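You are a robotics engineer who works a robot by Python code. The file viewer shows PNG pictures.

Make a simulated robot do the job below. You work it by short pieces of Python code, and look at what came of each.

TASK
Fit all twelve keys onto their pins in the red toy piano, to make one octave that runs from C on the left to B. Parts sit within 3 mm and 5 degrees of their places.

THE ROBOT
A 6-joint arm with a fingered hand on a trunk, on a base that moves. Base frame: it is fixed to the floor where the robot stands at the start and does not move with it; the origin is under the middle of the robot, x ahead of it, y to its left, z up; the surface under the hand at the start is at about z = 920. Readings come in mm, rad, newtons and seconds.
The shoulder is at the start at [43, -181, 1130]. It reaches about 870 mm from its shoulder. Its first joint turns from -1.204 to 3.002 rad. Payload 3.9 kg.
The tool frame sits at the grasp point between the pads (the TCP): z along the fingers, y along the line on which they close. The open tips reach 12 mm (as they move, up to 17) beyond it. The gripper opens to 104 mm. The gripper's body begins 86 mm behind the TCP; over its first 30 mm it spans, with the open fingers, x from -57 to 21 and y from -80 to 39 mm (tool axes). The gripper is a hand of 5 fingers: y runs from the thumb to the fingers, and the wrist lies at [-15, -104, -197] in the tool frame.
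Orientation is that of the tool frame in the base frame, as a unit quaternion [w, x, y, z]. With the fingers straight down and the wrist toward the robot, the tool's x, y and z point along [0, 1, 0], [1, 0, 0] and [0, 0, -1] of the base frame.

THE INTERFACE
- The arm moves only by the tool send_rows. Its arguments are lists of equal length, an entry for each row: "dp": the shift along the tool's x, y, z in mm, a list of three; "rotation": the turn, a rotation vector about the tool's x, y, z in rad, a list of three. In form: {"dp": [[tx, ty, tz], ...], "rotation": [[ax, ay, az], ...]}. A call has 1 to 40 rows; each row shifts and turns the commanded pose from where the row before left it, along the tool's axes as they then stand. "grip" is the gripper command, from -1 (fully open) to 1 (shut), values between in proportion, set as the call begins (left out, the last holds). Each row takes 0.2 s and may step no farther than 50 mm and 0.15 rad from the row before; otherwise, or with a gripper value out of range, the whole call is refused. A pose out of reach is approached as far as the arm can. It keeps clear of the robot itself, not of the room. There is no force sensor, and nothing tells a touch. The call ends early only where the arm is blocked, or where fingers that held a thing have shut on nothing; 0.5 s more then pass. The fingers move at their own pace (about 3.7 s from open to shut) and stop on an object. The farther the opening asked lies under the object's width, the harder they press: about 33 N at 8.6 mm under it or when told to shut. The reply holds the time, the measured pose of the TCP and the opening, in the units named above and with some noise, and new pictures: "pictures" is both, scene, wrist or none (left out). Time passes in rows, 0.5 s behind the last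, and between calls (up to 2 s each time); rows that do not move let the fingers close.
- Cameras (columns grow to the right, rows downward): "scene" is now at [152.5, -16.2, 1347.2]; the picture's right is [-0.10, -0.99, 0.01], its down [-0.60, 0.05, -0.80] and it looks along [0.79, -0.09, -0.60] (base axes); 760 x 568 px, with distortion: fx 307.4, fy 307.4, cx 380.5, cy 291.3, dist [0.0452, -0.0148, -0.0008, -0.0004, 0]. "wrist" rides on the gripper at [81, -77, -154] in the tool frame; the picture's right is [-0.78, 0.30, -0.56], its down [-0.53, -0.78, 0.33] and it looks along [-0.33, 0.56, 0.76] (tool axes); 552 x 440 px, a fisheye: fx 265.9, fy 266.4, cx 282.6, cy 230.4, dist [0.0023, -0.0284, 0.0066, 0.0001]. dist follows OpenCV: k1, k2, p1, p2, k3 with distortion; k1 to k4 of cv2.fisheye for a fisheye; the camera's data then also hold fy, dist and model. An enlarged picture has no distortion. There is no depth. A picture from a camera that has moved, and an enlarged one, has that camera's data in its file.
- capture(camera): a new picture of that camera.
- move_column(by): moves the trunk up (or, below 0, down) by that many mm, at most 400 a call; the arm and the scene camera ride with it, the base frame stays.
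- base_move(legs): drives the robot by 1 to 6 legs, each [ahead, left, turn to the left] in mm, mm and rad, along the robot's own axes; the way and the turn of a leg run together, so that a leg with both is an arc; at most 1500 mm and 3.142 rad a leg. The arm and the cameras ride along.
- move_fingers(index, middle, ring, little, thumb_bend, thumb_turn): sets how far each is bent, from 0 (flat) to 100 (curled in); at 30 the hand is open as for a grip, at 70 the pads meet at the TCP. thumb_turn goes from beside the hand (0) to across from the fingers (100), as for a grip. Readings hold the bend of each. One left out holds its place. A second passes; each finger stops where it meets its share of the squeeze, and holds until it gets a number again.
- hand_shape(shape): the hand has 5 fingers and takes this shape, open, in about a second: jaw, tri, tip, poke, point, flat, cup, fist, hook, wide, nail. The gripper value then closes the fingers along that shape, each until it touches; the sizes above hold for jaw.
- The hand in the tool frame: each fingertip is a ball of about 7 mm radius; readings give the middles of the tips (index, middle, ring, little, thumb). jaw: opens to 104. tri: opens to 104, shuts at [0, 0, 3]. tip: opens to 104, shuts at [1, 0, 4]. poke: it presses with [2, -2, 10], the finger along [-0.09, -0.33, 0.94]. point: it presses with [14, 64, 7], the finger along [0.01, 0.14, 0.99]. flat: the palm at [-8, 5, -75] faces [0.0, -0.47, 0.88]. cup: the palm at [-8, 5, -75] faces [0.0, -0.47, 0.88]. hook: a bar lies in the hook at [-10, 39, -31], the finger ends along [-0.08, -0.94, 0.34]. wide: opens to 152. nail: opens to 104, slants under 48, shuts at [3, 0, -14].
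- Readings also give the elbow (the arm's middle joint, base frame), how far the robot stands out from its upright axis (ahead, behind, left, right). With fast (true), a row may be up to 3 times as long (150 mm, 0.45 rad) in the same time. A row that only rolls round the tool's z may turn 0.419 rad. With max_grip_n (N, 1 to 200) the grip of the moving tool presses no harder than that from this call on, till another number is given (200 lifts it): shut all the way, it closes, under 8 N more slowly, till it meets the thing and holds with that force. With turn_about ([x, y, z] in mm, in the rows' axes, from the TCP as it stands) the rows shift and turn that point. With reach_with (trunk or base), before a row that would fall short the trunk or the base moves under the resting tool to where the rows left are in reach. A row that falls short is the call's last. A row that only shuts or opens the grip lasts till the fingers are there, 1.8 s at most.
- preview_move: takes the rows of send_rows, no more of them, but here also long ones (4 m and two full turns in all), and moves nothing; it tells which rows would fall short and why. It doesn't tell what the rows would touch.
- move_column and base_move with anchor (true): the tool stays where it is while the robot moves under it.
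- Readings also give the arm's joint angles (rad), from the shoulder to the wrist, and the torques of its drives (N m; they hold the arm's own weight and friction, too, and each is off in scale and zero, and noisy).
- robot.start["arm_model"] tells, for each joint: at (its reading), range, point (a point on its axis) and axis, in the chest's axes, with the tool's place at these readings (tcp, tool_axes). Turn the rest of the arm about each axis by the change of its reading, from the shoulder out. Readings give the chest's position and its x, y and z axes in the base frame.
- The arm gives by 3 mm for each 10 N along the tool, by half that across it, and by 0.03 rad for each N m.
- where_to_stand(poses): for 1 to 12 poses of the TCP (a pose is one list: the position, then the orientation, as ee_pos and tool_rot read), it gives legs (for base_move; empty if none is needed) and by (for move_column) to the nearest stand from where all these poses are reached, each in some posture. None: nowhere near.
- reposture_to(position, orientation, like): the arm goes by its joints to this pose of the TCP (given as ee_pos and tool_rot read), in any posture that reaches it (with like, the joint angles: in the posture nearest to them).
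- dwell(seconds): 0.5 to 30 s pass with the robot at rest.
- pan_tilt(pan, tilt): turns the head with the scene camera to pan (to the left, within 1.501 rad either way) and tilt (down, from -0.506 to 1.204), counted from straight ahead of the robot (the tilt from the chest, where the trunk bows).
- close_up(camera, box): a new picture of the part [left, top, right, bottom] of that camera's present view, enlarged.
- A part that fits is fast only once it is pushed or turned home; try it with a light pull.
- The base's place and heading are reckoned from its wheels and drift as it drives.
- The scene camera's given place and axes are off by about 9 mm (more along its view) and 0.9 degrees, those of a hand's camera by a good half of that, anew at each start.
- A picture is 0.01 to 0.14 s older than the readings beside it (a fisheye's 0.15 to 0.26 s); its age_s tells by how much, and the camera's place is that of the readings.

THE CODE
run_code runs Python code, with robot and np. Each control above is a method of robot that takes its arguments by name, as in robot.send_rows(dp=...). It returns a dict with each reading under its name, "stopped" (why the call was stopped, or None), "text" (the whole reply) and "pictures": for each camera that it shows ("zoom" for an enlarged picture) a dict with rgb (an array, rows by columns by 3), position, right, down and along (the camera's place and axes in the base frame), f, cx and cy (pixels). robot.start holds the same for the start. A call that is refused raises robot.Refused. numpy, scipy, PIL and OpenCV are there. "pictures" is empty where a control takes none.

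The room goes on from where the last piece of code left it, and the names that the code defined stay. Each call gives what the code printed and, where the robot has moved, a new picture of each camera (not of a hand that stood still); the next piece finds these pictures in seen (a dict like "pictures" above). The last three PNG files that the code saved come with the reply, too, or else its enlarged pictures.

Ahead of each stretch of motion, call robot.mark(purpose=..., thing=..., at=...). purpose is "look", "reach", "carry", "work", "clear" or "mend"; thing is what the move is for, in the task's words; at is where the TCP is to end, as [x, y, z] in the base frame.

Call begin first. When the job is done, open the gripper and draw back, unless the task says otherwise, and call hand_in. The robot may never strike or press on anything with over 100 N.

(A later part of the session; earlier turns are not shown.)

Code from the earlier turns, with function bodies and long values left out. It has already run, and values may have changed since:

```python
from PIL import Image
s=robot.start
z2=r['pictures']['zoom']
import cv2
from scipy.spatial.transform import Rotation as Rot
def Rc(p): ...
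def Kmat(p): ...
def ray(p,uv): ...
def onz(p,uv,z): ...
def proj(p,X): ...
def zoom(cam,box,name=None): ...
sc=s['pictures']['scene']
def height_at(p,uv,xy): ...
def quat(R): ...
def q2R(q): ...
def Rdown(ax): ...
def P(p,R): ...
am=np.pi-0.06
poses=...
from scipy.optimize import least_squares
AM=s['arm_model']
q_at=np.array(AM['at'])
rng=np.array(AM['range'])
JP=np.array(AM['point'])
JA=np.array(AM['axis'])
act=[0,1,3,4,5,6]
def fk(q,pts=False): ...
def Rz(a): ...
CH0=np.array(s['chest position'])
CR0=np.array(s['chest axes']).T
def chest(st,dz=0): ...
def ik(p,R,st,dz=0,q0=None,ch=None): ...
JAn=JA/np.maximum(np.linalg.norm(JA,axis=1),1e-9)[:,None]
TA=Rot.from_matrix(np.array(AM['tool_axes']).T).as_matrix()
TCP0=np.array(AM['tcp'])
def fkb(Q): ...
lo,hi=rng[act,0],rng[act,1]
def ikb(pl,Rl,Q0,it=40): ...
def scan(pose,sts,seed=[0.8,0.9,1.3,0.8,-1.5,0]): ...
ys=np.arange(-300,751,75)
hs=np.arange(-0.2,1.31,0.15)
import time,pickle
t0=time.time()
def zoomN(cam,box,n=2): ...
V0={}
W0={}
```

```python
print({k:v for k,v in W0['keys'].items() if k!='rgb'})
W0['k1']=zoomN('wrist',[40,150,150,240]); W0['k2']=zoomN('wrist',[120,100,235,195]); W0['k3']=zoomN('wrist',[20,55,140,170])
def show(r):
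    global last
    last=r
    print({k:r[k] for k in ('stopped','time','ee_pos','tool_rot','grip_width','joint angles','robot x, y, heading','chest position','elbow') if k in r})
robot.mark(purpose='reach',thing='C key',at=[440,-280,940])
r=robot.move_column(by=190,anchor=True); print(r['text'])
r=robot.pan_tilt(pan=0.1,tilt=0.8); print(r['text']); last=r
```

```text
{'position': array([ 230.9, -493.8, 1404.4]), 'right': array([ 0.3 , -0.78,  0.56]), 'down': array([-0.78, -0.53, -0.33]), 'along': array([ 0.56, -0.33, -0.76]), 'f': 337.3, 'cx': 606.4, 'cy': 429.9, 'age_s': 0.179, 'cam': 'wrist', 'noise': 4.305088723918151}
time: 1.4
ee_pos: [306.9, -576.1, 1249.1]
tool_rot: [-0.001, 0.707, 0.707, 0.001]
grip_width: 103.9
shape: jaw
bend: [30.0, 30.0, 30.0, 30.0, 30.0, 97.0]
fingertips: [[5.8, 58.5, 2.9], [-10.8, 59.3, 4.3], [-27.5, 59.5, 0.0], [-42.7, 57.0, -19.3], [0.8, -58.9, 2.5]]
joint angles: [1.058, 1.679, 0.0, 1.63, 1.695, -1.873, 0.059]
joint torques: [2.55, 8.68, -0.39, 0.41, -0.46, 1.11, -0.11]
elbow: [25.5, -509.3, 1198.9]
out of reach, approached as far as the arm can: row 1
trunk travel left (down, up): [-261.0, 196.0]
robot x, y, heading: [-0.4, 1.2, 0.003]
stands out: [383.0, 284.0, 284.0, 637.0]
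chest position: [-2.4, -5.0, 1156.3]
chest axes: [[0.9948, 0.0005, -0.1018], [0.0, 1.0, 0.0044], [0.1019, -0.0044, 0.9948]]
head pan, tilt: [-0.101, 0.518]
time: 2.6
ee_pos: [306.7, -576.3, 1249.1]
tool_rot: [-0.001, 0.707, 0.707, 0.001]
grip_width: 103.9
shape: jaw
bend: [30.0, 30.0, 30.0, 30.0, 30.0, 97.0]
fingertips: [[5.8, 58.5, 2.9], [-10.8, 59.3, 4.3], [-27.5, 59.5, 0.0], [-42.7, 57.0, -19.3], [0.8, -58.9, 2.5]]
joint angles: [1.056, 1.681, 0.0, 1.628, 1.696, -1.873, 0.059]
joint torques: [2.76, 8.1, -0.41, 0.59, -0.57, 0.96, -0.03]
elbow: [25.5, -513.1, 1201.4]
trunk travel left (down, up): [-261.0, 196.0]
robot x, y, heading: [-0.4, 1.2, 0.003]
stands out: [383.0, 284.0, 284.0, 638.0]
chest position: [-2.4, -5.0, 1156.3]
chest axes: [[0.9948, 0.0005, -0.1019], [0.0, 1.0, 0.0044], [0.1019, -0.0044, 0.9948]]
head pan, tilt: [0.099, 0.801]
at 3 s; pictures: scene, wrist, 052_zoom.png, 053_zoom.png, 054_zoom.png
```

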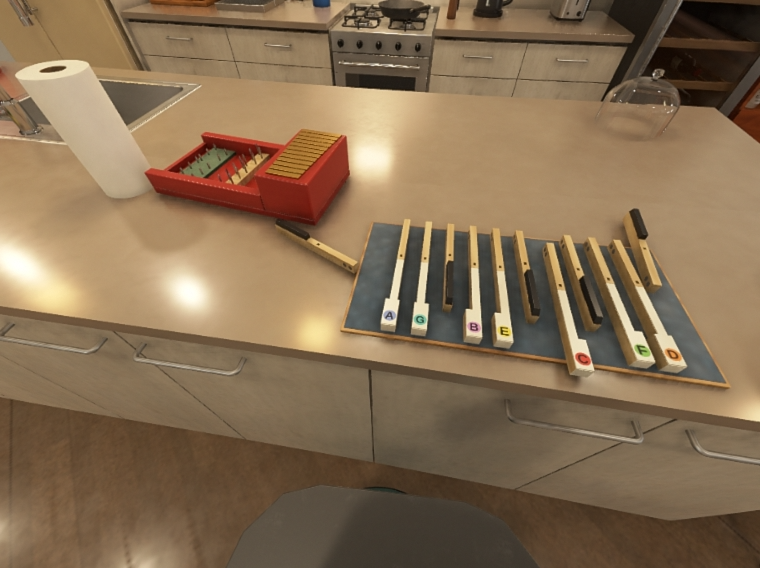

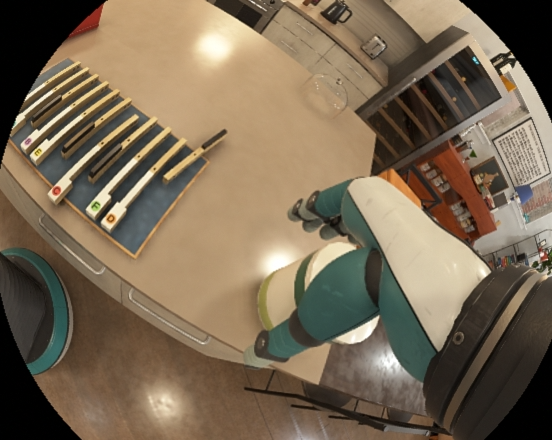

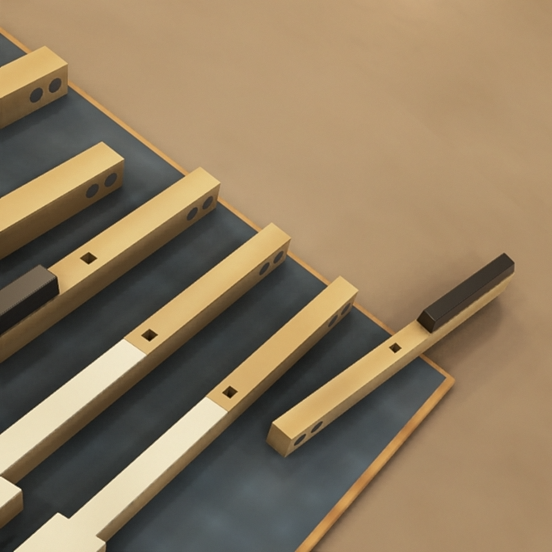

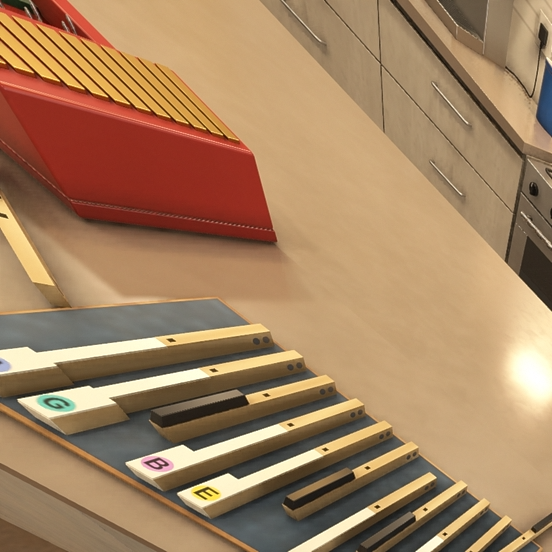

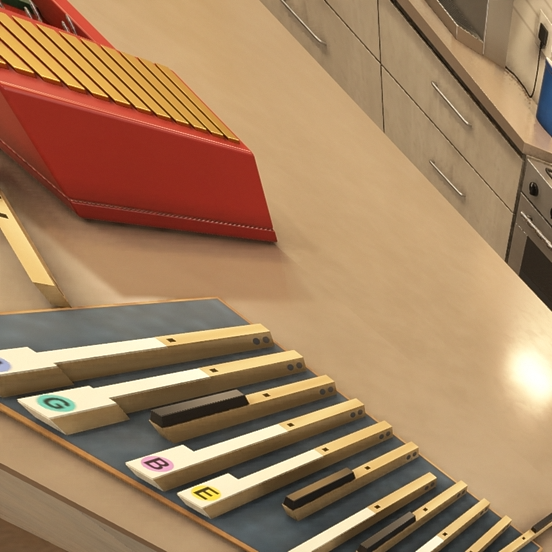

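```python
CH1=np.array(last['chest position'])-[-0.4,1.2,0]; CR1=Rz(-0.003)@np.array(last['chest axes']).T
def chest(st,dz=0):
    a=np.clip(-0.00104*dz,-0.102,1)
    return Rz(st[2])@(CH1+[a*280,0,0])+[st[0],st[1],dz], Rz(st[2])@Rot.from_rotvec([0,a,0]).as_matrix()@CR1
poses['C']=P([430,-270,935],Rdown(am))
seed2=[0.2,2.1,1.6,1.8,-1.2,0]
ys=np.arange(-225,751,75); hs=np.arange(-0.5,1.7,0.15)
for dz in (-100,0,100):
  print('dz',dz,'headings',hs)
  sts=[(10+0.062*y,y,h,dz) for y in ys for h in hs]
  res={k:scan(poses[k],sts,seed2) for k in ('pC','pB','A','E','D')}
  for i,y in enumerate(ys):
    print('%5d'%y,' '.join(''.join((k[-1].lower() if k[0]=='p' else k) if (res[k][1][i*len(hs)+j]<1 and res[k][3][i*len(hs)+j]>0.05 and res[k][0][i*len(hs)+j,1]>1.7) else '.' for k in res) for j in range(len(hs))))
```

```text
dz -100 headings [-0.5  -0.35 -0.2  -0.05  0.1   0.25  0.4   0.55  0.7   0.85  1.    1.15  1.3   1.45  1.6 ]
 -225 ..... ..... ..... ..... ..... ..... ..... ..... ..... ..... ..A.. ..... ..... ..... .....
 -150 ..... ..... ..... ..... ..... ..... ..... ..... ..... ..... ..... ..... ..... ..... .....
  -75 ..... ..... ..... ..... ..... ..... ...E. ..... ..... ..... ..... ..... ..... ..... .....
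    0 ..... ..... ..... ..... ..... ..... ..... ..... ..... ..... ..... ..... ..... ..... .b...
   75 ..... ..... ..... ..... ..... ..... ..... ..... ..... ..... ..... ..... ..... .b... .b...
  150 ..... ..... ..... ..... ....D ..... ..... ..... ..... ..... ..... ..... cb... cb... .....
  225 ..... ..... ..... ..... ..... ..... ..... ..... ..... ..... ..... cb... cb... ..... .....
  300 ..... ..... ..... ..... ..... ..... ..... ..... ..... ..... cb... cb... ..... ..... .....
  375 ..... ..... ..... ..... ..... ..... ..... ..... ..... cb... cb... ..... ..... ..... .....
  450 ..... ..... ..... ..... ..... ..... ..... ..... ..... cb... c.... ..... ..... ..... .....
  525 ..... ..... ..... ..... ..A.. ..... ..... ..... cb... c.... ..... ..... ..... ..... .....
  600 ..... ..... ..... ..... ..... ..... ..... cb... c.... ..... ..... ..... ..... ..... .....
  675 ..... ..... ..... ..... ..... ..... .b... c.... c.... ..... ..... ..... ..... ..... c....
  750 ..... ..... ..... ..... ..... .b... cb... c.... ..... ..... ..... ..... ..... c.... .....
dz 0 headings [-0.5  -0.35 -0.2  -0.05  0.1   0.25  0.4   0.55  0.7   0.85  1.    1.15  1.3   1.45  1.6 ]
 -225 ..... ..... ..... ..... ..... ..... ..... ..... ..... ..... ..A.. ..... ..... ..... .....
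 -150 ..... ..... ..... ..... ..... ..... ..... ..... ..... ..... ..... ..... ..... ..... .....
  -75 ..... ..... ..... ..... ..... ..... ..... ..... ..... ..... ..... ..... ..... ..... .....
    0 ..... ..... ..... ..... ..... ..... ..A.. ..... ..... ..... ..... ..... ..... ..... .b...
   75 ..... ..... ..... ..... ..... ..A.. ..... ..... ..... ..... ..... ..... ..... .b... .b...
  150 ..... ..... ..... ..... ..... ..... ..... ..... ..... ..... ..... ..... cb... cb... .....
  225 ..... ..... ..... ..... ..... ..... ..... ..... ..... ..... ..... cb... cb... ..... .....
  300 ..... ..... ..... ..... ..... ..... ..... ..... ..... ..... cb... cb... ..... ..... .....
  375 ..... ..... ..... ..... ..... ..... ..... ..... ..... .b... cb... ..... ..... ..... .....
  450 ..... ..... ..... ..... ..... ..... ..... ..... .b... cb... c.... ..... ..... ..... .....
  525 ..... ..... ..... ..... ..... ..... ..... ..... cb... c.... ..... ..... ..... ..... .....
  600 ..... ..... ..... ..... ..... ..... ..... .b... c.... ..... ..... ..... ..... ..... .....
  675 ..... ..... ..... ..... ..... ..... .b... c.... c.... ..... ..... ..... ..... ..... .....
  750 ..... ..... ..... ..... ..... .b... .b... c.... ..... ..... ..... ..... ..... ..... .....
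dz 100 headings [-0.5  -0.35 -0.2  -0.05  0.1   0.25  0.4   0.55  0.7   0.85  1.    1.15  1.3   1.45  1.6 ]
 -225 ..... ..... ..... ..... ..... ..... ..... ..... ..... ..... ..... ..... ..... ..... .....
 -150 ..... ..... ..... ..... ..... ..... ..... ..... ..... ..... ..... ..... ..... ..... .....
  -75 ..... ..... ..... ..... ..... ..... ..... ..... ..... ..... ..... ..... ..... ..... .....
    0 ..... ..... ..... ..... ..... ..... ..... ..... ..... ..... ..... ..... ..... ..... .....
   75 ..... ..... ..... ..... ..... ..... ..... ..... ..... ..... ..... ..... ..... ..... .....
  150 ..... ..... ..... ..... ..... ..... ..... ..... ..... ..... ..... ..... .b... ..... .....
  225 ..... ..... ..... ..... ..... ..... ..... ..... ..... ..... ..... .b... .b... ..... .....
  300 ..... ..... ..... ..... ..... ..... ..... ..... ..... ..... ..... .b... ..... ..... .....
  375 ..... ..... ..... ..... ..... ..... ..... ..... ..... ..... .b... ..... ..... ..... .....
  450 ..... ..... ..... ..... ..... ..... ..... ..... ..... .b... ..... ..... ..... ..... .....
  525 ..... ..... ..... ..... ..... ..... ..... ..... .b... c.... ..... ..... ..... ..... .....
  600 ..... ..... ..... ..... ..... ..... ..... .b... c.... ..... ..... ..... ..... ..... .....
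  675 ..... ..... ..... ..... ..... ..... .b... ..... c.... ..... ..... ..... ..... ..... .....
  750 ..... ..... ..... ..... ..... .b... .b... ..... ..... ..... ..... ..... ..... ..... .....
at 3 s; pictures: none, as the robot has not moved
```

```python
ys=np.arange(-150,751,75); hs=np.arange(-0.2,1.31,0.15)
for dz in (100,150,190):
  print('dz',dz,'headings',hs)
  sts=[(20+0.062*y,y,h,dz) for y in ys for h in hs]
  res={k:scan(poses[k],sts) for k in ('pC','pB','A','E','D')}
  for i,y in enumerate(ys):
    print('%5d'%y,' '.join(''.join((k[-1].lower() if k[0]=='p' else k) if (res[k][1][i*len(hs)+j]<1 and res[k][3][i*len(hs)+j]>0.08) else '.' for k in res) for j in range(len(hs))))
sc1=last['pictures']['scene']; print(sc1['position'],sc1['along'])
print('edge',onz(sc1,[[0,306],[370,358],[759,421]],920))
print('roll',onz(sc1,[[110,196],[150,188]],920), height_at(sc1,[55,68],[740,690]))
print('cab bottom',onz(sc1,[[0,400],[372,463],[670,520]],100))
print('canister',onz(sc,[[742,360],[759,380]],920), onz(W0['full'],[[258,300],[290,265]],920))
```

```text
dz 100 headings [-0.2  -0.05  0.1   0.25  0.4   0.55  0.7   0.85  1.    1.15  1.3 ]
 -150 ..... ..... ....D ....D ..AE. ..AE. ..A.. ..A.. ..A.. ..... .....
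  -75 ..... ..... ....D ...ED ...E. ..A.. ..A.. ..A.. ..... ..... .....
    0 ..... ..... ....D ...E. ..... ..A.. ..A.. ..... ..... ..... .....
   75 ..... ..... ...ED ...ED ..A.. ..A.. ..... ..... ..... ..... .b...
  150 ..... ..... ...E. ..AED ..A.. ..... ..... ..... .b... .b... .b...
  225 ..... ..... ..AE. ..A.. ..... ..... .b... .b... .b... cb... cb...
  300 ..... ..... ..AE. ..AE. ..... .b... .b... .b... cb... cb... c....
  375 ..... ..... ..A.. ..AE. .b... .b... cb... cb... cb... c.... .....
  450 ..... ..... ..A.. .bA.. .b... cb... cb... cb... cb... ..... .....
  525 ..... ..... .b... .bA.. .b... cb... cb... cb... c.... ..... .....
  600 ..... ..... .b... .b... cbA.. cb... cb... c.... ..... ..... .....
  675 ..... .b... .b... .b... cb... cb... c.... ..... ..... ..... .....
  750 .b... .b... .b... .b... cb... c.... c.... ..... ..... ..... .....
dz 150 headings [-0.2  -0.05  0.1   0.25  0.4   0.55  0.7   0.85  1.    1.15  1.3 ]
 -150 ..... ..... ....D ...ED ..AE. ..AE. ..AE. ..A.. ..A.. ..... .....
  -75 ..... ..... ....D ..AED ..AE. ..AE. ..A.. ..A.. ..... ..... .....
    0 ..... ....D ..AED ..AED ..AE. ..A.. ..A.. ..... ..... ..... .....
   75 ..... ..... ...ED ..AED ..A.. ..A.. ..... ..... ..... ..... .b...
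  150 ..... ..... ...ED ..AED ..A.D ..... ..... ..... .b... .b... .b...
  225 ..... ...E. ..AE. ..AE. ..A.. ..... .b... .b... .b... .b... cb...
  300 ..... ..... ..AE. ..AE. .b... .b... .b... .b... cb... cb... cb...
  375 ..... ..... ..AE. ..AE. .b.E. .b... .b... cb... cb... cb... .....
  450 ..... ..... ..A.. .bA.. .b... .b... cb... cb... cb... c.... .....
  525 ..... ..A.. .bA.. .bA.. .b... cb... cb... cb... c.... ..... .....
  600 ..... .b... .b... .b... .b... cb... cb... c.... ..... ..... .....
  675 .b... .b... .b... .b... cb... cb... c.... c.... ..... ..... .....
  750 .b... .b... .b... .b... .b... cb... c.... ..... ..... ..... .....
dz 190 headings [-0.2  -0.05  0.1   0.25  0.4   0.55  0.7   0.85  1.    1.15  1.3 ]
 -150 ..... ....D ...ED ...ED ..AED ..AE. ..AE. ..A.. ..A.. ..A.. .....
  -75 ...E. ...ED ...ED ..AED ..AE. ..AE. ..A.. ..A.. ..A.. ..... .....
    0 ..... ....D ..AED ..AED ..AE. ..A.. ..A.. ..... ..... ..... .....
   75 ....D ..AED ..AED ..AED ..AE. ..A.. ..... ..... ..... ..... .b...
  150 ..... ..AE. ..AE. ..AED ..A.D ..A.. ..... ..... .b... .b... .b...
  225 ...E. ..AE. ..AE. ..AE. ..A.. ..... .b... .b... .b... .b... cb...
  300 ..... ..AE. ..AE. ..AE. .bA.. .b... .b... .b... .b... cb... cb...
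  375 ..... ..A.. ..A.. ..AE. .b.E. .b.E. .b... cb... cb... cb... c....
  450 ..A.. ..A.. ..A.. .bA.. .b... .b... cb... cb... cb... c.... .....
  525 ..... ..... .bA.. .bA.. .bA.. cb... cb... cb... c.... ..... .....
  600 ..... .b... .b... .b... .b... cb... cb... c.... c.... ..... .....
  675 .b... .b... .b... .b... .b... cb... c.... c.... ..... ..... .....
  750 .b... .b... .b... .b... .b... cb... c.... c.... ..... ..... .....
[ 126.6    2.8 1347.3] [ 0.62  0.07 -0.78]
edge [[ 374.47  678.03  920.  ]
 [ 333.1    45.36  920.  ]
 [ 293.92 -459.63  920.  ]]
roll [[686.87 692.06 920.  ]
 [726.23 619.35 920.  ]] [ 755.71  675.3  1148.75]
cab bottom [[ 420.57 1579.68  100.  ]
 [ 328.1    71.12  100.  ]
 [ 268.84 -883.99  100.  ]]
canister [[ 459.51 -690.52  920.  ]
 [ 418.11 -675.17  920.  ]] [[ 402.54 -709.86  920.  ]
 [ 515.25 -754.72  920.  ]]
at 3 s; pictures: none, as the robot has not moved
```

```python
V1={}
for n,b in dict(pins=[160,120,290,215],box=[235,120,365,230],kL=[255,195,385,290],k1=[360,210,540,355],k2=[520,200,740,385]).items():
    V1[n]=zoomN('scene',b)
def save(img,i): Image.fromarray(img).save(f'z{i}.png')
save(V1['k1']['rgb'],1); save(V1['k2']['rgb'],2); save(cv2.resize(W0['keys']['rgb'],None,fx=2,fy=2,interpolation=cv2.INTER_CUBIC),3)
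```

```text
at 3 s; pictures: z1.png, z2.png, z3.png
```

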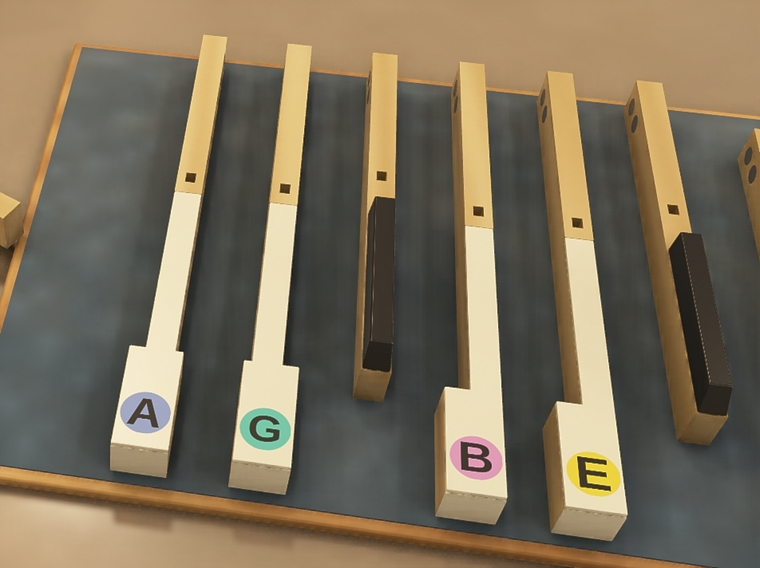

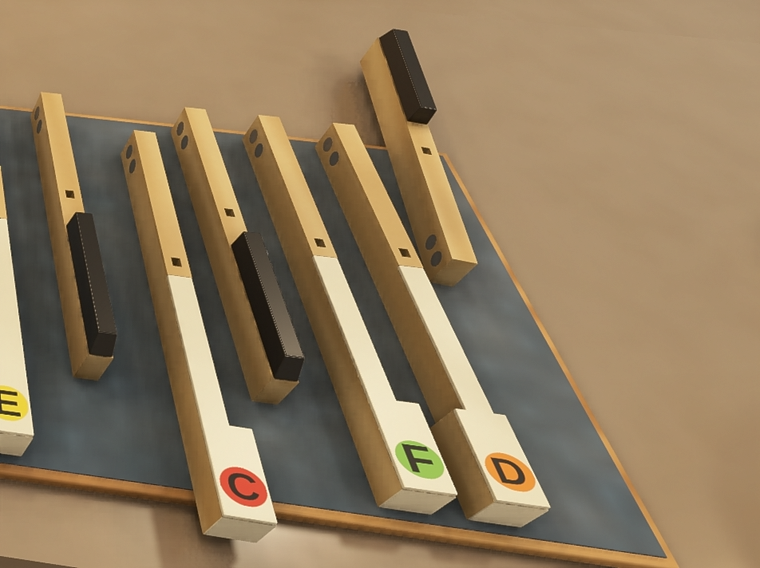

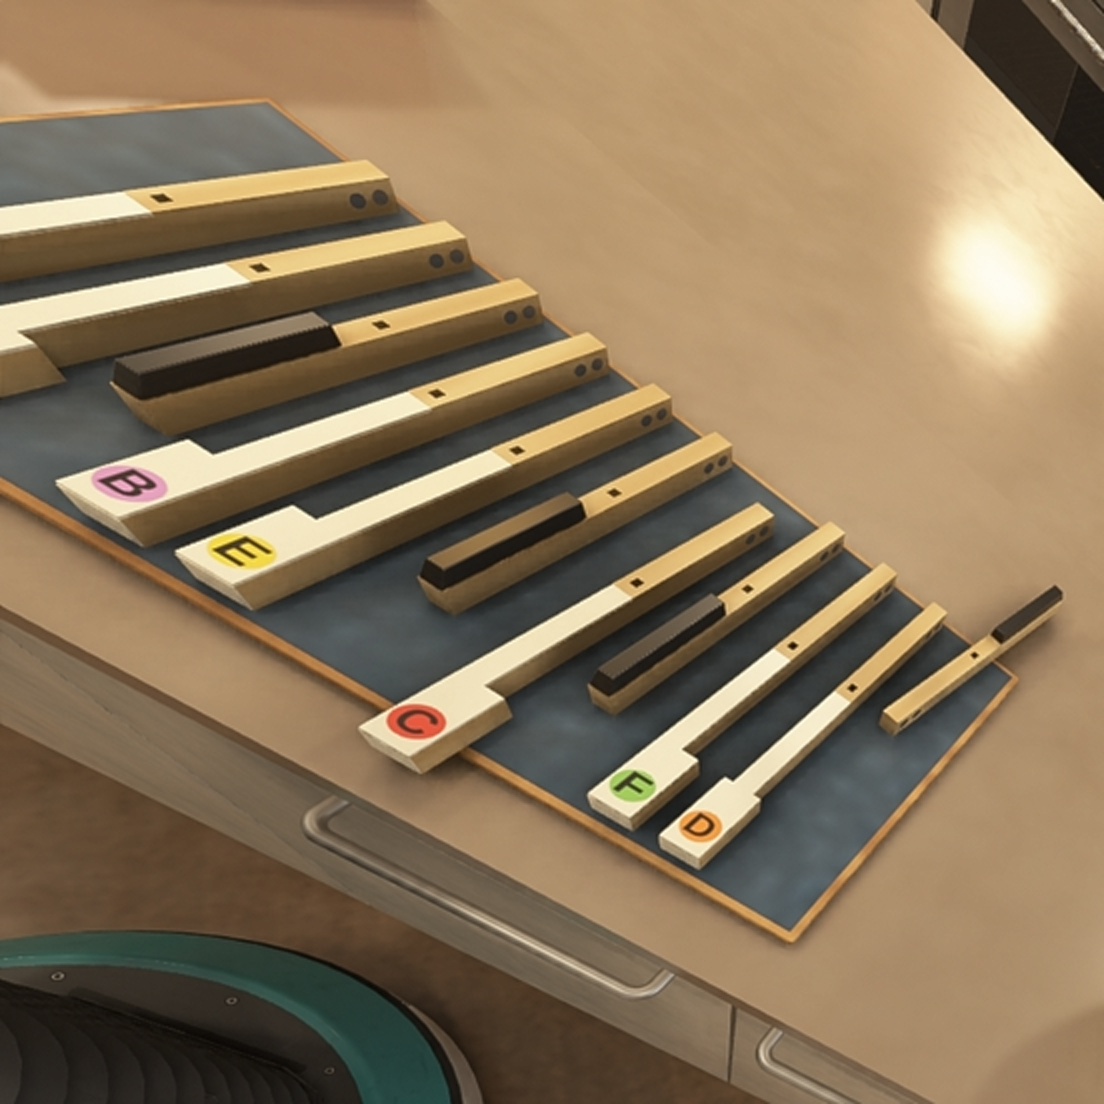

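```python
PR={'m_scene':np.zeros(6),'m_wrist':np.zeros(6)}
PRI={'m_scene':(np.zeros(6),np.array([5,5,8,.01,.01,.01])),'m_wrist':(np.zeros(6),np.array([3,3,4,.006,.006,.006]))}
def rv(v): return cv2.Rodrigues(np.array(v,float))[0]
def campose(v,pr):
    if 'Rn' not in v:
        U,_,Vt=np.linalg.svd(Rc(v)); v['Rn']=U@Vt
    m=pr['m_'+v['cam']]; R=v['Rn']@rv(m[3:]); t=v['position']+v['Rn']@m[:3]
    if v.get('ep') and 'e_'+v['ep'] in pr:
        e=pr['e_'+v['ep']]; t=t+e[:3]; R=rv(e[3:])@R
    if v.get('st') and 'st_'+v['st'] in pr:
        d=pr['st_'+v['st']]; R=Rz(d[2])@R; t=Rz(d[2])@t+[d[0],d[1],0]
    return R,t
def cal(v,pr=None):
    R,t=campose(v,PR if pr is None else pr); w=dict(v); w.update(position=t,right=R[:,0],down=R[:,1],along=R[:,2]); return w
def pj(v,X,pr,cp=None):
    R,t=campose(v,pr) if cp is None else cp; c=(np.asarray(X)-t)@R
    return c[...,:2]/c[...,2:]*v['f']+[v['cx'],v['cy']]
def solve(resf,free,pr=None,loss='linear',nfev=30,cov=False):
    pr=PR if pr is None else pr
    sz=[np.size(pr[k]) for k in free]; ix=np.cumsum([0]+sz)
    def un(x):
        d=dict(pr)
        for k,a,b in zip(free,ix,ix[1:]): d[k]=x[a:b].reshape(np.shape(pr[k])).copy()
        return d
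    def f(x):
        d=un(x); r=resf(d)
        if loss!='linear': r=np.sign(r)*np.sqrt(loss**2*np.log1p((r/loss)**2))
        return np.concatenate([r]+[np.ravel((d[k]-PRI[k][0])/PRI[k][1]) for k in free if k in PRI])
    r=least_squares(f,np.concatenate([np.ravel(pr[k]) for k in free]).astype(float),x_scale='jac',max_nfev=nfev)
    pr.update(un(r.x))
    if cov:
        sd=np.sqrt(np.diag(np.linalg.pinv(r.jac.T@r.jac))); return {k:sd[a:b] for k,a,b in zip(free,ix,ix[1:])}
z2['cam']='scene'
obs=[]
def add(v,d,sc=1):
    for k,uv in d.items(): obs.append((v,k,(np.array(uv,float)+.5)/sc-.5))
add(V1['k1'],dict(A=(190.5,177.5),G=(285.5,188.5),b1=(381.5,176),B=(478.5,211.5),E=(577.5,223),b2=(673,210),Ar=(214.5,36),Gr=(299.5,44.5),Br=(472,63),Er=(560,72),b1r=(385,53.5),b2r=(649,82),Bf=(476,495),Ef=(596,511),Af=(139,446),Gf=(261,464)))
add(V1['k2'],dict(b2=(70,194),C=(176.5,262),b3=(229.5,212.5),F=(320,243),D=(404.5,252.5),b4=(426.5,151),Cr=(144,131),Fr=(268,116),Dr=(344,124),b3r=(194,108.5),Cf=(250,522),Ff=(430,492),Df=(524,504)))
add(W0['keys'],dict(A=(161,198),G=(259,268),b1=(381,325),B=(437,393),E=(516,450),b2=(614,493),C=(637,583),b3=(748,589),F=(793,646),D=(852,688),b4=(975,655),Ar=(378,169),Gr=(457,229),b1r=(529,285),Br=(597,339),Er=(663,390),b2r=(724,438),Cr=(766,509),b3r=(838,527),Fr=(890,568),Dr=(940,607),Bf=(86,500),Ef=(201,567),Cf=(381,743),Ff=(607,803),Df=(676,845)),2)
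add(z2,dict(A=(103,237),G=(156,237),b1=(207,223),B=(260.5,236),E=(312,235),b2=(359,221),C=(434,259),b3=(457,220),F=(515,233),D=(564,232)))
for v,k,uv in obs: PR.setdefault('p_'+k,onz(v,uv,945))
pts=sorted({'p_'+k for _,k,_ in obs})
def rp(d): return np.concatenate([pj(v,d['p_'+k],d)-uv for v,k,uv in obs])
def rflat(d):
    z=np.array([d[k][2] for k in pts]); return (z-z.mean())/0.5
sd=solve(lambda d:np.r_[rp(d),rflat(d)],['m_scene','m_wrist']+pts,cov=True)
np.set_printoptions(precision=3)
print(np.std(rp(PR)))
for k in sd: print(k,PR[k],sd[k])
```

```text
0.24464116946427403
m_scene [-2.976  3.368  5.175  0.02   0.015 -0.012] [3.687 3.206 2.01  0.003 0.004 0.003]
m_wrist [ 0.064  0.958 -1.786  0.004 -0.003  0.007] [2.875 2.225 2.797 0.004 0.004 0.004]
p_A [537.113   6.866 949.002] [4.896 4.813 4.481]
p_Af [386.366  18.288 948.834] [3.364 4.48  4.45 ]
p_Ar [644.506   0.168 948.71 ] [6.088 5.12  4.469]
p_B [ 528.649 -124.685  948.874] [4.697 3.831 4.439]
p_Bf [ 377.439 -109.739  948.714] [3.217 3.463 4.444]
p_Br [ 635.977 -131.488  948.849] [5.904 4.141 4.445]
p_C [ 492.042 -261.013  948.856] [4.331 3.176 4.426]
p_Cf [ 339.559 -252.942  948.683] [2.803 2.799 4.41 ]
p_Cr [ 599.619 -269.552  948.778] [5.517 3.484 4.44 ]
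p_D [ 512.236 -387.562  948.82 ] [4.67  3.273 4.438]
p_Df [ 360.48  -377.609  949.108] [3.047 2.935 4.418]
p_Dr [ 619.002 -394.47   948.871] [5.848 3.586 4.45 ]
p_E [ 525.797 -168.403  948.965] [4.66  3.586 4.433]
p_Ef [ 374.67  -153.385  949.029] [3.151 3.213 4.426]
p_Er [ 633.547 -175.408  948.779] [5.872 3.899 4.442]
p_F [ 514.756 -343.932  948.783] [4.647 3.201 4.434]
p_Ff [ 362.862 -338.583  948.862] [3.039 2.849 4.415]
p_Fr [ 622.065 -350.177  948.779] [5.839 3.519 4.447]
p_G [534.149 -37.133 949.021] [4.813 4.448 4.462]
p_Gf [382.922 -28.88  948.834] [3.29  4.075 4.45 ]
p_Gr [642.186 -43.951 948.709] [6.019 4.757 4.458]
p_b1 [547.413 -81.789 948.854] [4.92  4.165 4.449]
p_b1r [639.203 -87.63  948.81 ] [5.957 4.43  4.45 ]
p_b2 [ 539.044 -213.338  948.841] [4.802 3.432 4.431]
p_b2r [ 630.305 -219.029  948.764] [5.841 3.709 4.441]
p_b3 [ 533.75  -300.934  948.769] [4.818 3.244 4.433]
p_b3r [ 624.919 -306.325  948.686] [5.837 3.519 4.444]
p_b4 [ 599.089 -435.243  948.762] [5.661 3.659 4.453]
at 3 s; pictures: none, as the robot has not moved
```

```python
from scipy.ndimage import map_coordinates,gaussian_filter1d
WH='CDEFGAB'
PR.update(kd=np.array([20.,107.5,104.,151.5,22.4,2.5,8.,1.]),  # h,Lr,Lh,Lf,W,hole half,white start,plate
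          bd=np.array([91.5,115.,22.,114.,11.,5.5,4.5,3.,2.5]))  # Lr,Lf,cap x0,x1,cap h,half w bottom,top,front slope,hole half len
for k in WH+'': PR['w_'+k]=np.array([12.5,dict(C=5,D=0,E=-5,F=5,G=1.7,A=-1.7,B=-5)[k]],float)
for k in ('b1','b2','b3','b4','b5'): PR['w_'+k]=np.array([12.,0.])
for k in list(PR):
    if k.startswith('w_'): PRI[k]=(PR[k].copy(),np.array([2.,3.]))
PRI['kd']=(PR['kd'].copy(),np.full(8,5.)); PRI['bd']=(PR['bd'].copy(),np.full(9,5.))
def loop(pts): return [(pts[i],pts[(i+1)%len(pts)]) for i in range(len(pts))]
def keymodel(k,pr):
    # origin: hole centre on the top face, x to the front, z up
    h,Lr,Lh,Lf,W,hs,xw,pl=pr['kd']; w,c=pr['w_'+k]; a=w/2; hl=pr['bd'][8]
    E=loop([(-hl,-hs,0),(hl,-hs,0),(hl,hs,0),(-hl,hs,0)])
    if k in WH:
        y0,y1=c-W/2,c+W/2
        for sg in (-1,1): E+=[((-Lr,sg*a,0),(xw,sg*a,0)),((xw,sg*a,0),(Lh,sg*a,0)),((-Lr,sg*a,-h),(Lh,sg*a,-h)),((-Lr,sg*a,0),(-Lr,sg*a,-h))]
        E+=[((-Lr,-a,0),(-Lr,a,0)),((-Lr,-a,-h),(-Lr,a,-h)),((xw,-a,0),(xw,a,0))]
        for y in (y0,y1): E+=[((Lh,y,0),(Lf,y,0)),((Lh,y,-h),(Lf,y,-h)),((Lf,y,0),(Lf,y,-h))]
        E+=[((Lf,y0,0),(Lf,y1,0)),((Lf,y0,-h),(Lf,y1,-h))]
        if k not in 'CF': E+=[((Lh,y0,0),(Lh,-a,0)),((Lh,y0,0),(Lh,y0,-h))]
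        if k not in 'EB': E+=[((Lh,y1,0),(Lh,a,0)),((Lh,y1,0),(Lh,y1,-h))]
        Bx=[((-Lr,-a,-h),(Lh+1,a,0)),((Lh,y0,-h),(Lf,y1,0))]
    else:
        Lr,Lf,x0,x1,ch,wb,wt,sl,_=pr['bd']
        for sg in (-1,1): E+=[((-Lr,sg*a,0),(x0,sg*a,0)),((-Lr,sg*a,-h),(Lf,sg*a,-h)),((-Lr,sg*a,0),(-Lr,sg*a,-h)),((Lf,sg*a,0),(Lf,sg*a,-h)),((x0,sg*wb,0),(x1,sg*wb,0)),((x0,sg*wt,ch),(x1-sl,sg*wt,ch))]
        E+=[((-Lr,-a,0),(-Lr,a,0)),((-Lr,-a,-h),(-Lr,a,-h)),((Lf,-a,-h),(Lf,a,-h)),((x1,-wb,0),(x1,wb,0)),((x0,-wt,ch),(x0,wt,ch)),((x1-sl,-wt,ch),(x1-sl,wt,ch)),((x0,-wb,0),(x0,wb,0))]
        Bx=[((-Lr,-a,-h),(Lf,a,0)),((x0,-wt,0),(x1-sl,wt,ch))]
    return np.array(E,float),np.array(Bx,float)
def opose(name,pr):
    o=pr['o_'+name]; return rv([0,0,o[3]])@rv([0,o[4],0])@rv([o[5],0,0]),o[:3]
MODELS={}
def model(name,pr):
    k=name.split('@')[0]
    return MODELS[k](pr) if k in MODELS else keymodel(k,pr)
def wedges(name,pr):
    R,t=opose(name,pr); return model(name,pr)[0]@R.T+t
def visible(X,o,occ,pr,eps=0.3):
    ok=np.ones(len(X),bool)
    for n in occ:
        R,t=opose(n,pr); Xl=(X-t)@R; d=(o-t)@R-Xl; d[np.abs(d)<1e-9]=1e-9
        for b0,b1 in model(n,pr)[1]:
            t0=(b0+eps-Xl)/d; t1=(b1-eps-Xl)/d
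            tn=np.minimum(t0,t1).max(1); tf=np.maximum(t0,t1).min(1)
            ok&=~((tn<tf)&(tf>0)&(tn<1))
    return ok
def samples(v,name,occ,pr,step=8):
    E=wedges(name,pr); cp=campose(v,pr); H,W=v['rgb'].shape[:2]; out=[]
    for i,(a,b) in enumerate(E):
        if min((a-cp[1])@cp[0][:,2],(b-cp[1])@cp[0][:,2])<15: continue
        ua,ub=pj(v,[a,b],pr,cp); L=np.linalg.norm(ub-ua)
        if L<5: continue
        n=int(np.clip(L/step,1,40)); f=(np.arange(n)+.5)/n; X=a+(b-a)*f[:,None]; u=pj(v,X,pr,cp)
        ok=visible(X,cp[1],occ,pr)&(u[:,0]>6)&(u[:,0]<W-7)&(u[:,1]>6)&(u[:,1]<H-7)
        tg=(ub-ua)/L
        for uu in u[ok]:
            if v.get('mask') is None or not v['mask'][int(uu[1]),int(uu[0])]: out.append((i,*uu,*tg))
    return np.array(out).reshape(-1,5)
def measure(v,name,occ,pr,rad=5,thr=4):
    S=samples(v,name,occ,pr)
    if len(S)==0: return np.zeros(0,int),np.zeros((0,2))
    u=S[:,1:3]; tg=S[:,3:5]; nm=np.c_[-tg[:,1],tg[:,0]]
    ds=np.arange(-rad-2,rad+2.01,.25); ts=np.array([-2,-1,0,1,2.])
    G=u[:,None,None]+nm[:,None,None]*ds[None,:,None,None]+tg[:,None,None]*ts[None,None,:,None]
    if 'fl' not in v: v['fl']=v['rgb'].astype(np.float32)
    I=np.stack([map_coordinates(v['fl'][...,c],[G[...,1],G[...,0]],order=1,mode='nearest').mean(2) for c in range(3)],-1)
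    g=np.linalg.norm(gaussian_filter1d(I,3,axis=1,order=1),axis=2)*4
    pk=np.zeros_like(g,bool); pk[:,1:-1]=(g[:,1:-1]>=g[:,:-2])&(g[:,1:-1]>g[:,2:]); pk&=(np.abs(ds)<=rad)[None]&(g>thr)
    sc=np.where(pk,np.sqrt(g)*np.exp(-.5*(ds/(rad*.7))**2),0); j=sc.argmax(1); ok=sc.max(1)>0
    r_=np.arange(len(j)); jj=np.clip(j,1,len(ds)-2); a,b,c=g[r_,jj-1],g[r_,jj],g[r_,jj+1]
    off=ds[jj]+.25*.5*(a-c)/np.minimum(a-2*b+c,-1e-6)
    return S[ok,0].astype(int),(u+nm*off[:,None])[ok]
def eres(M,d):
    Ec={};Cc={}; out=[]
    for v,name,idx,u in M:
        if name not in Ec: Ec[name]=wedges(name,d)
        if id(v) not in Cc: Cc[id(v)]=campose(v,d)
        U=pj(v,Ec[name],d,Cc[id(v)])[idx]; tg=U[:,1]-U[:,0]; tg/=np.linalg.norm(tg,axis=1)[:,None]; e=u-U[:,0]
        out.append((tg[:,0]*e[:,1]-tg[:,1]*e[:,0])*v.get('wt',1))
    return np.concatenate(out)
def gather(views,names,occ,rad,pr=None):
    pr=PR if pr is None else pr; M=[]
    for v in views:
        for n in names:
            idx,u=measure(v,n,occ,pr,rad)
            if len(idx): M.append((v,n,idx,u))
    return M
def overlay(v,names,occ,i,M=None,sc=2):
    im=cv2.resize(v['rgb'],None,fx=sc,fy=sc,interpolation=cv2.INTER_CUBIC)
    for n in names:
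        for S in samples(v,n,occ,PR,step=4): cv2.circle(im,tuple((((S[1:3]+.5)*sc-.5)*16).round().astype(int).tolist()),18,(0,255,255),-1,cv2.LINE_AA,4)
    save(im,i)
MK=list('AGBECFD')+['b1','b2','b3']
for k in MK:
    d=PR['p_'+k]-PR['p_'+k+'r']; PR['o_'+k]=np.r_[PR['p_'+k],np.arctan2(d[1],d[0]),0,0]
p=onz(cal(V1['k2']),[466,262],948.8); d=PR['p_b4']-p; PR['o_b4']=np.r_[PR['p_b4'],np.arctan2(d[1],d[0]),0,0]; MK.append('b4')
for k in MK: PRI['o_'+k]=(PR['o_'+k].copy(),np.array([50,50,50,1,3e-4,3e-4]))
KV=[V0['k1'],V0['k2'],V1['k1'],V1['k2'],W0['keys'],W0['k1'],W0['k2']]
def rflat2(d):
    z=np.array([d['o_'+k][2] for k in MK]); return (z-z.mean())/0.1
t0=time.time()
for rad in (7,4,2.5):
    M=gather(KV,MK,MK,rad)
    solve(lambda d:np.r_[eres(M,d),rflat2(d)],['kd','bd']+['w_'+k for k in MK]+['o_'+k for k in MK]+(['m_scene','m_wrist'] if rad<3 else []),loss=1.0,nfev=8)
    print(rad,len(eres(M,PR)),np.median(np.abs(eres(M,PR))),time.time()-t0)
for k in ['m_scene','m_wrist','kd','bd']: print(k,PR[k])
for k in MK: print(k,PR['o_'+k],PR['w_'+k])
overlay(V1['k1'],MK,MK,1); overlay(V1['k2'],MK,MK,2); overlay(W0['k1'],MK,MK,3)
```

```text
7 6700 0.12168422750570035 4.3486175537109375
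4 6716 0.11811743566497124 8.153439044952393
2.5 6711 0.10442107547930313 12.615378379821777
m_scene [-2.211  3.457  5.766  0.022  0.017 -0.011]
m_wrist [-2.647  1.884 -2.285  0.004 -0.     0.011]
kd [ 19.743 107.234 102.483 151.216  22.536   2.256  10.406   1.   ]
bd [ 91.394 115.242  26.004 114.849  11.481   5.552   4.339   5.562   3.013]
A [536.934   5.281 950.607   3.076   0.     -0.   ] [12.414 -1.74 ]
G [533.969 -38.461 950.691   3.076   0.      0.   ] [12.514  1.724]
B [ 528.219 -125.688  950.645    3.076    0.       0.   ] [12.435 -5.08 ]
E [ 525.376 -169.328  950.602    3.076    0.       0.   ] [12.412 -5.026]
C [ 491.469 -261.148  950.631    3.057    0.      -0.   ] [12.474  5.099]
F [ 513.853 -343.831  950.663    3.076    0.      -0.   ] [12.439  5.087]
D [ 510.934 -387.44   950.685    3.076    0.      -0.   ] [12.462  0.048]
b1 [546.749 -83.104 950.803   3.076  -0.     -0.   ] [12.493 -0.   ]
b2 [ 538.236 -214.031  950.705    3.076   -0.       0.   ] [12.528 -0.   ]
b3 [ 532.504 -301.265  950.733    3.076   -0.      -0.   ] [12.541  0.   ]
b4 [ 597.625 -435.101  950.679   -0.193    0.       0.   ] [12.542  0.   ]
at 3 s; pictures: z1.png, z2.png, z3.png
```

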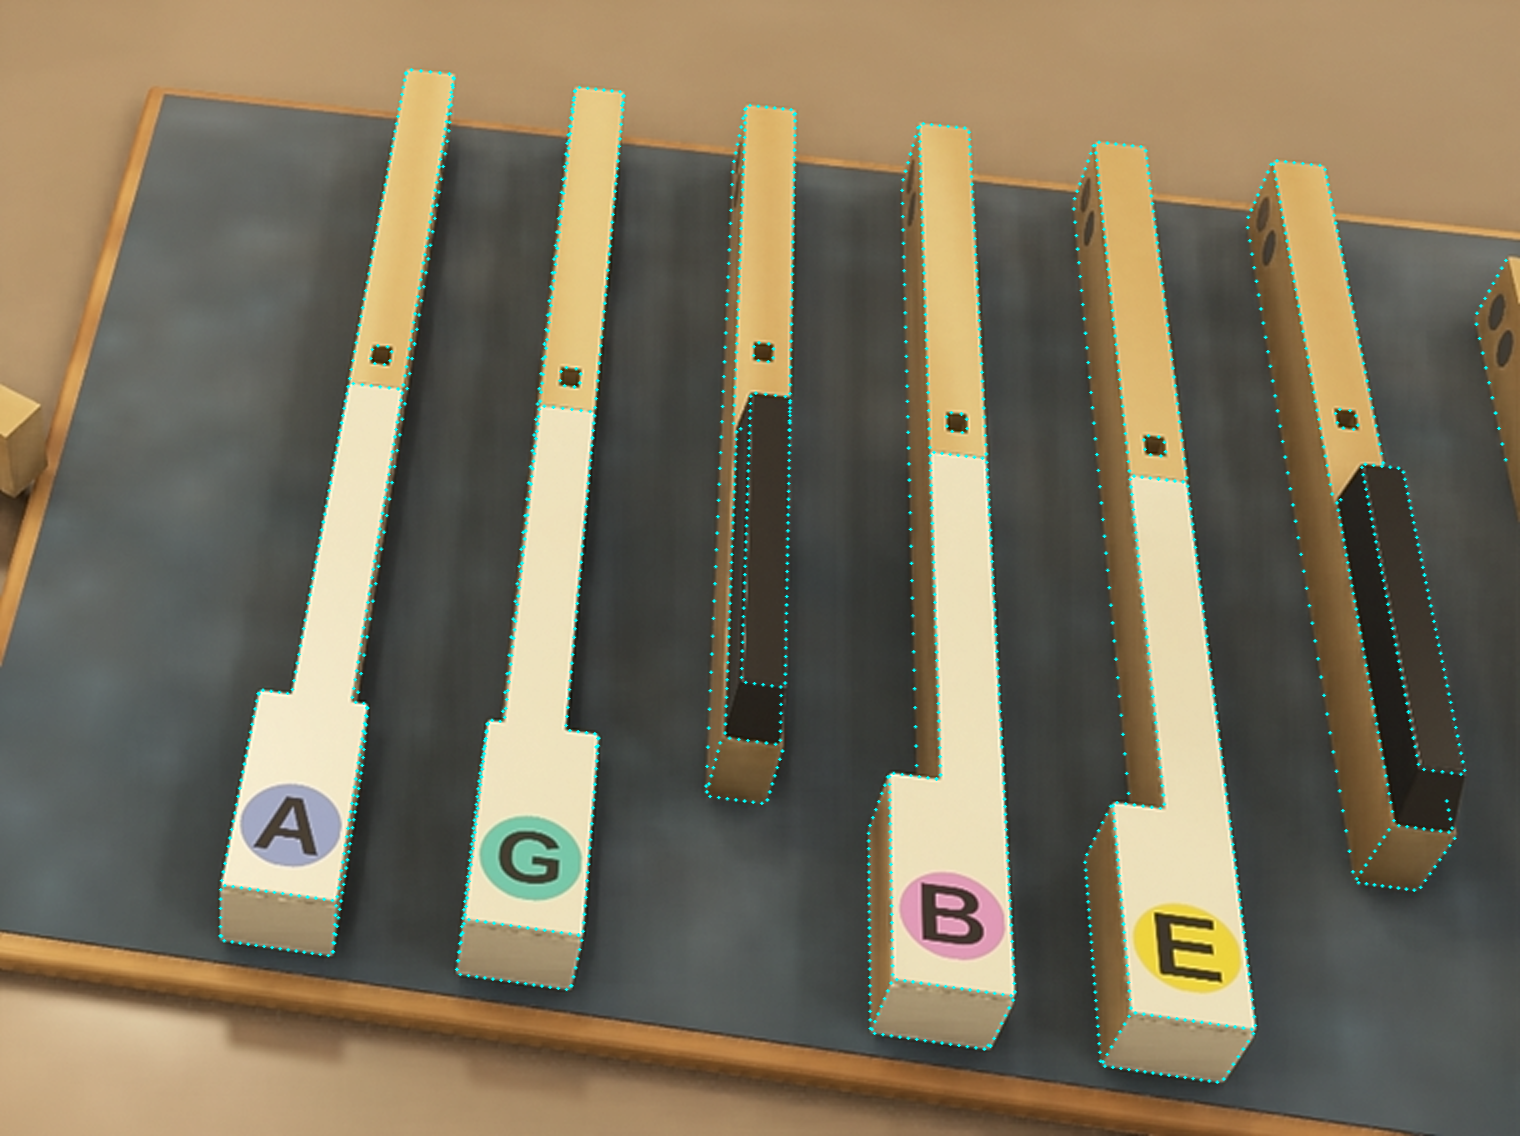

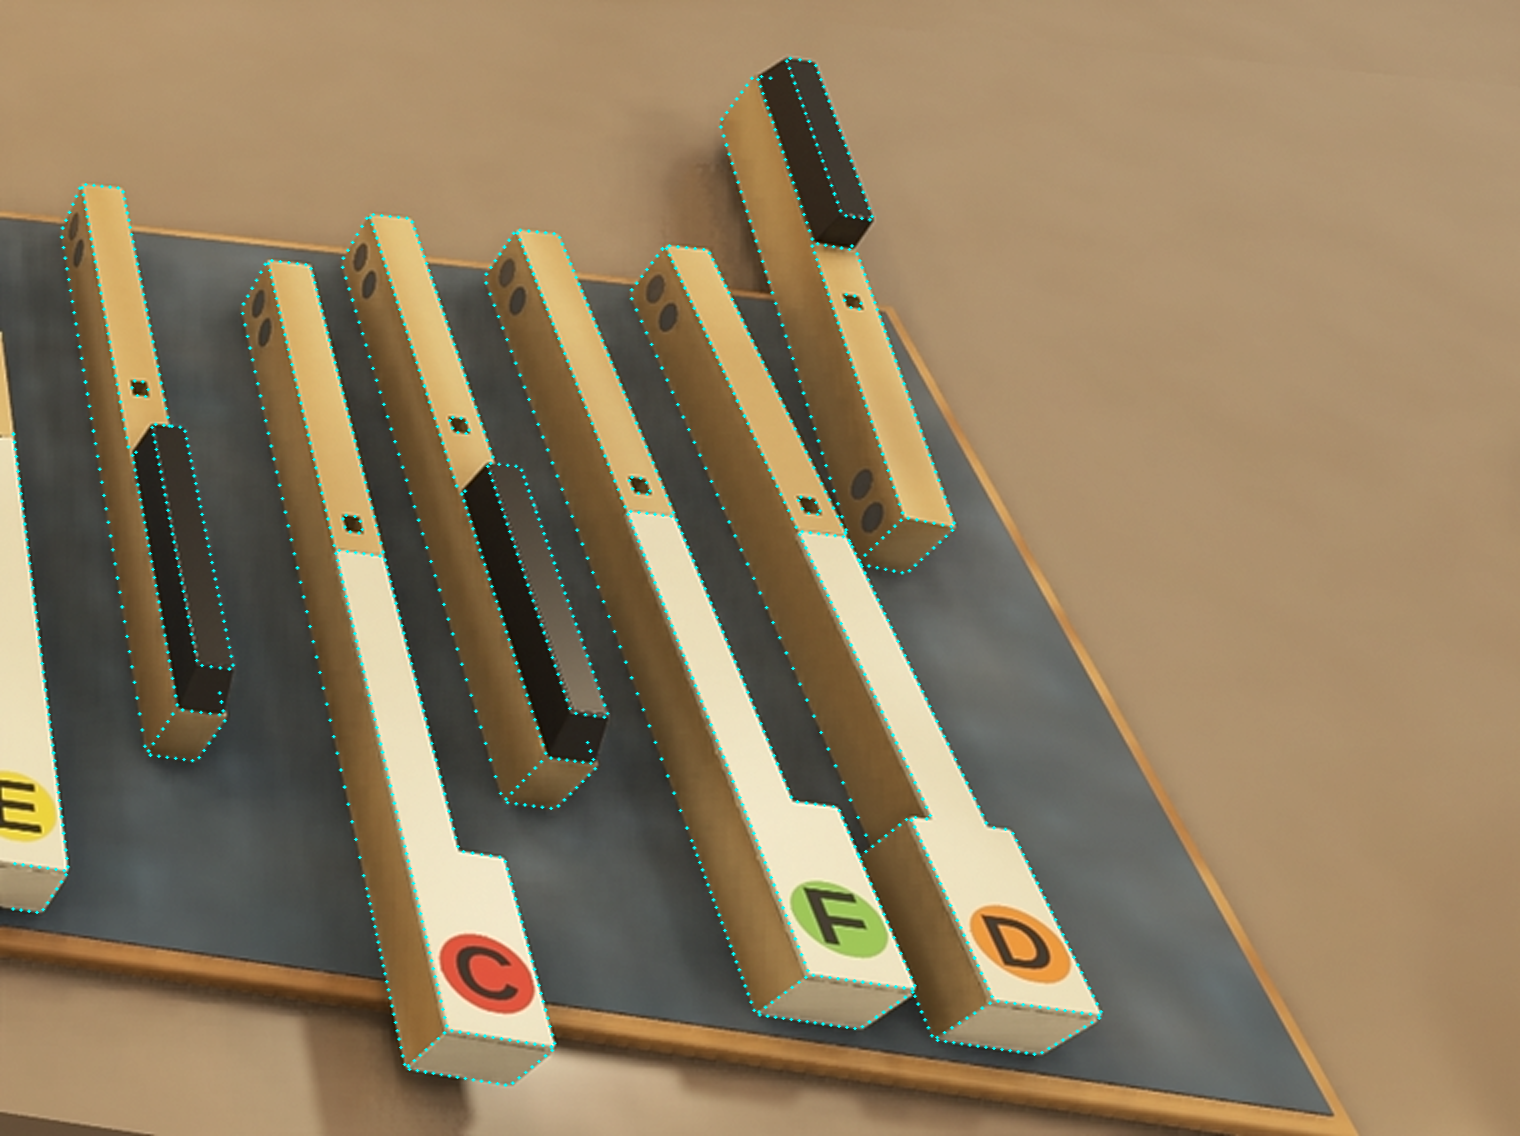

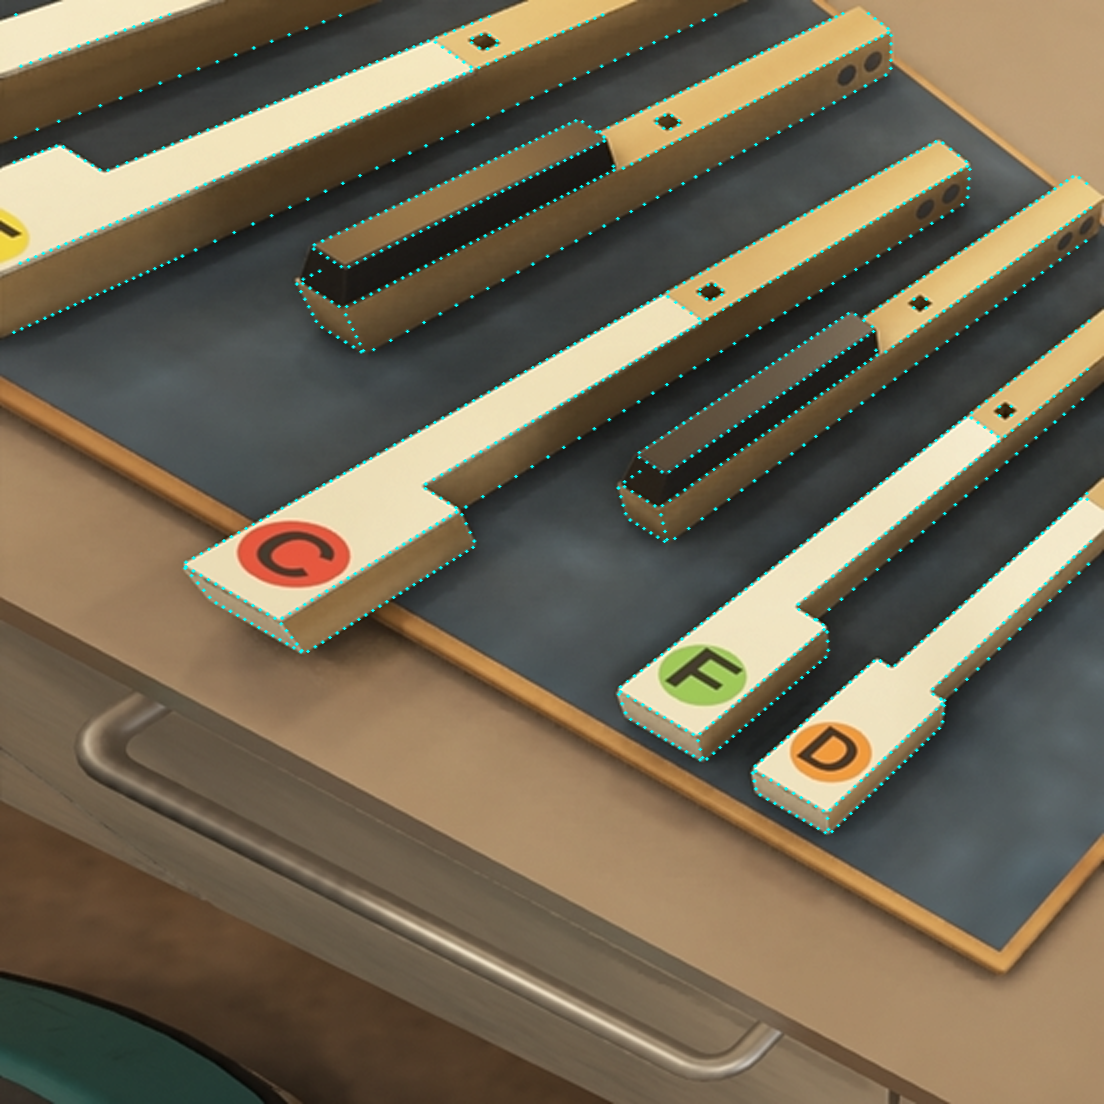

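```python
for i,v in enumerate((V0['pins'],V1['pins'],V1['box'])): save(cv2.resize(v['rgb'],None,fx=2,fy=2,interpolation=cv2.INTER_CUBIC),i+1)
```

```text
at 3 s; pictures: z1.png, z2.png, z3.png
```

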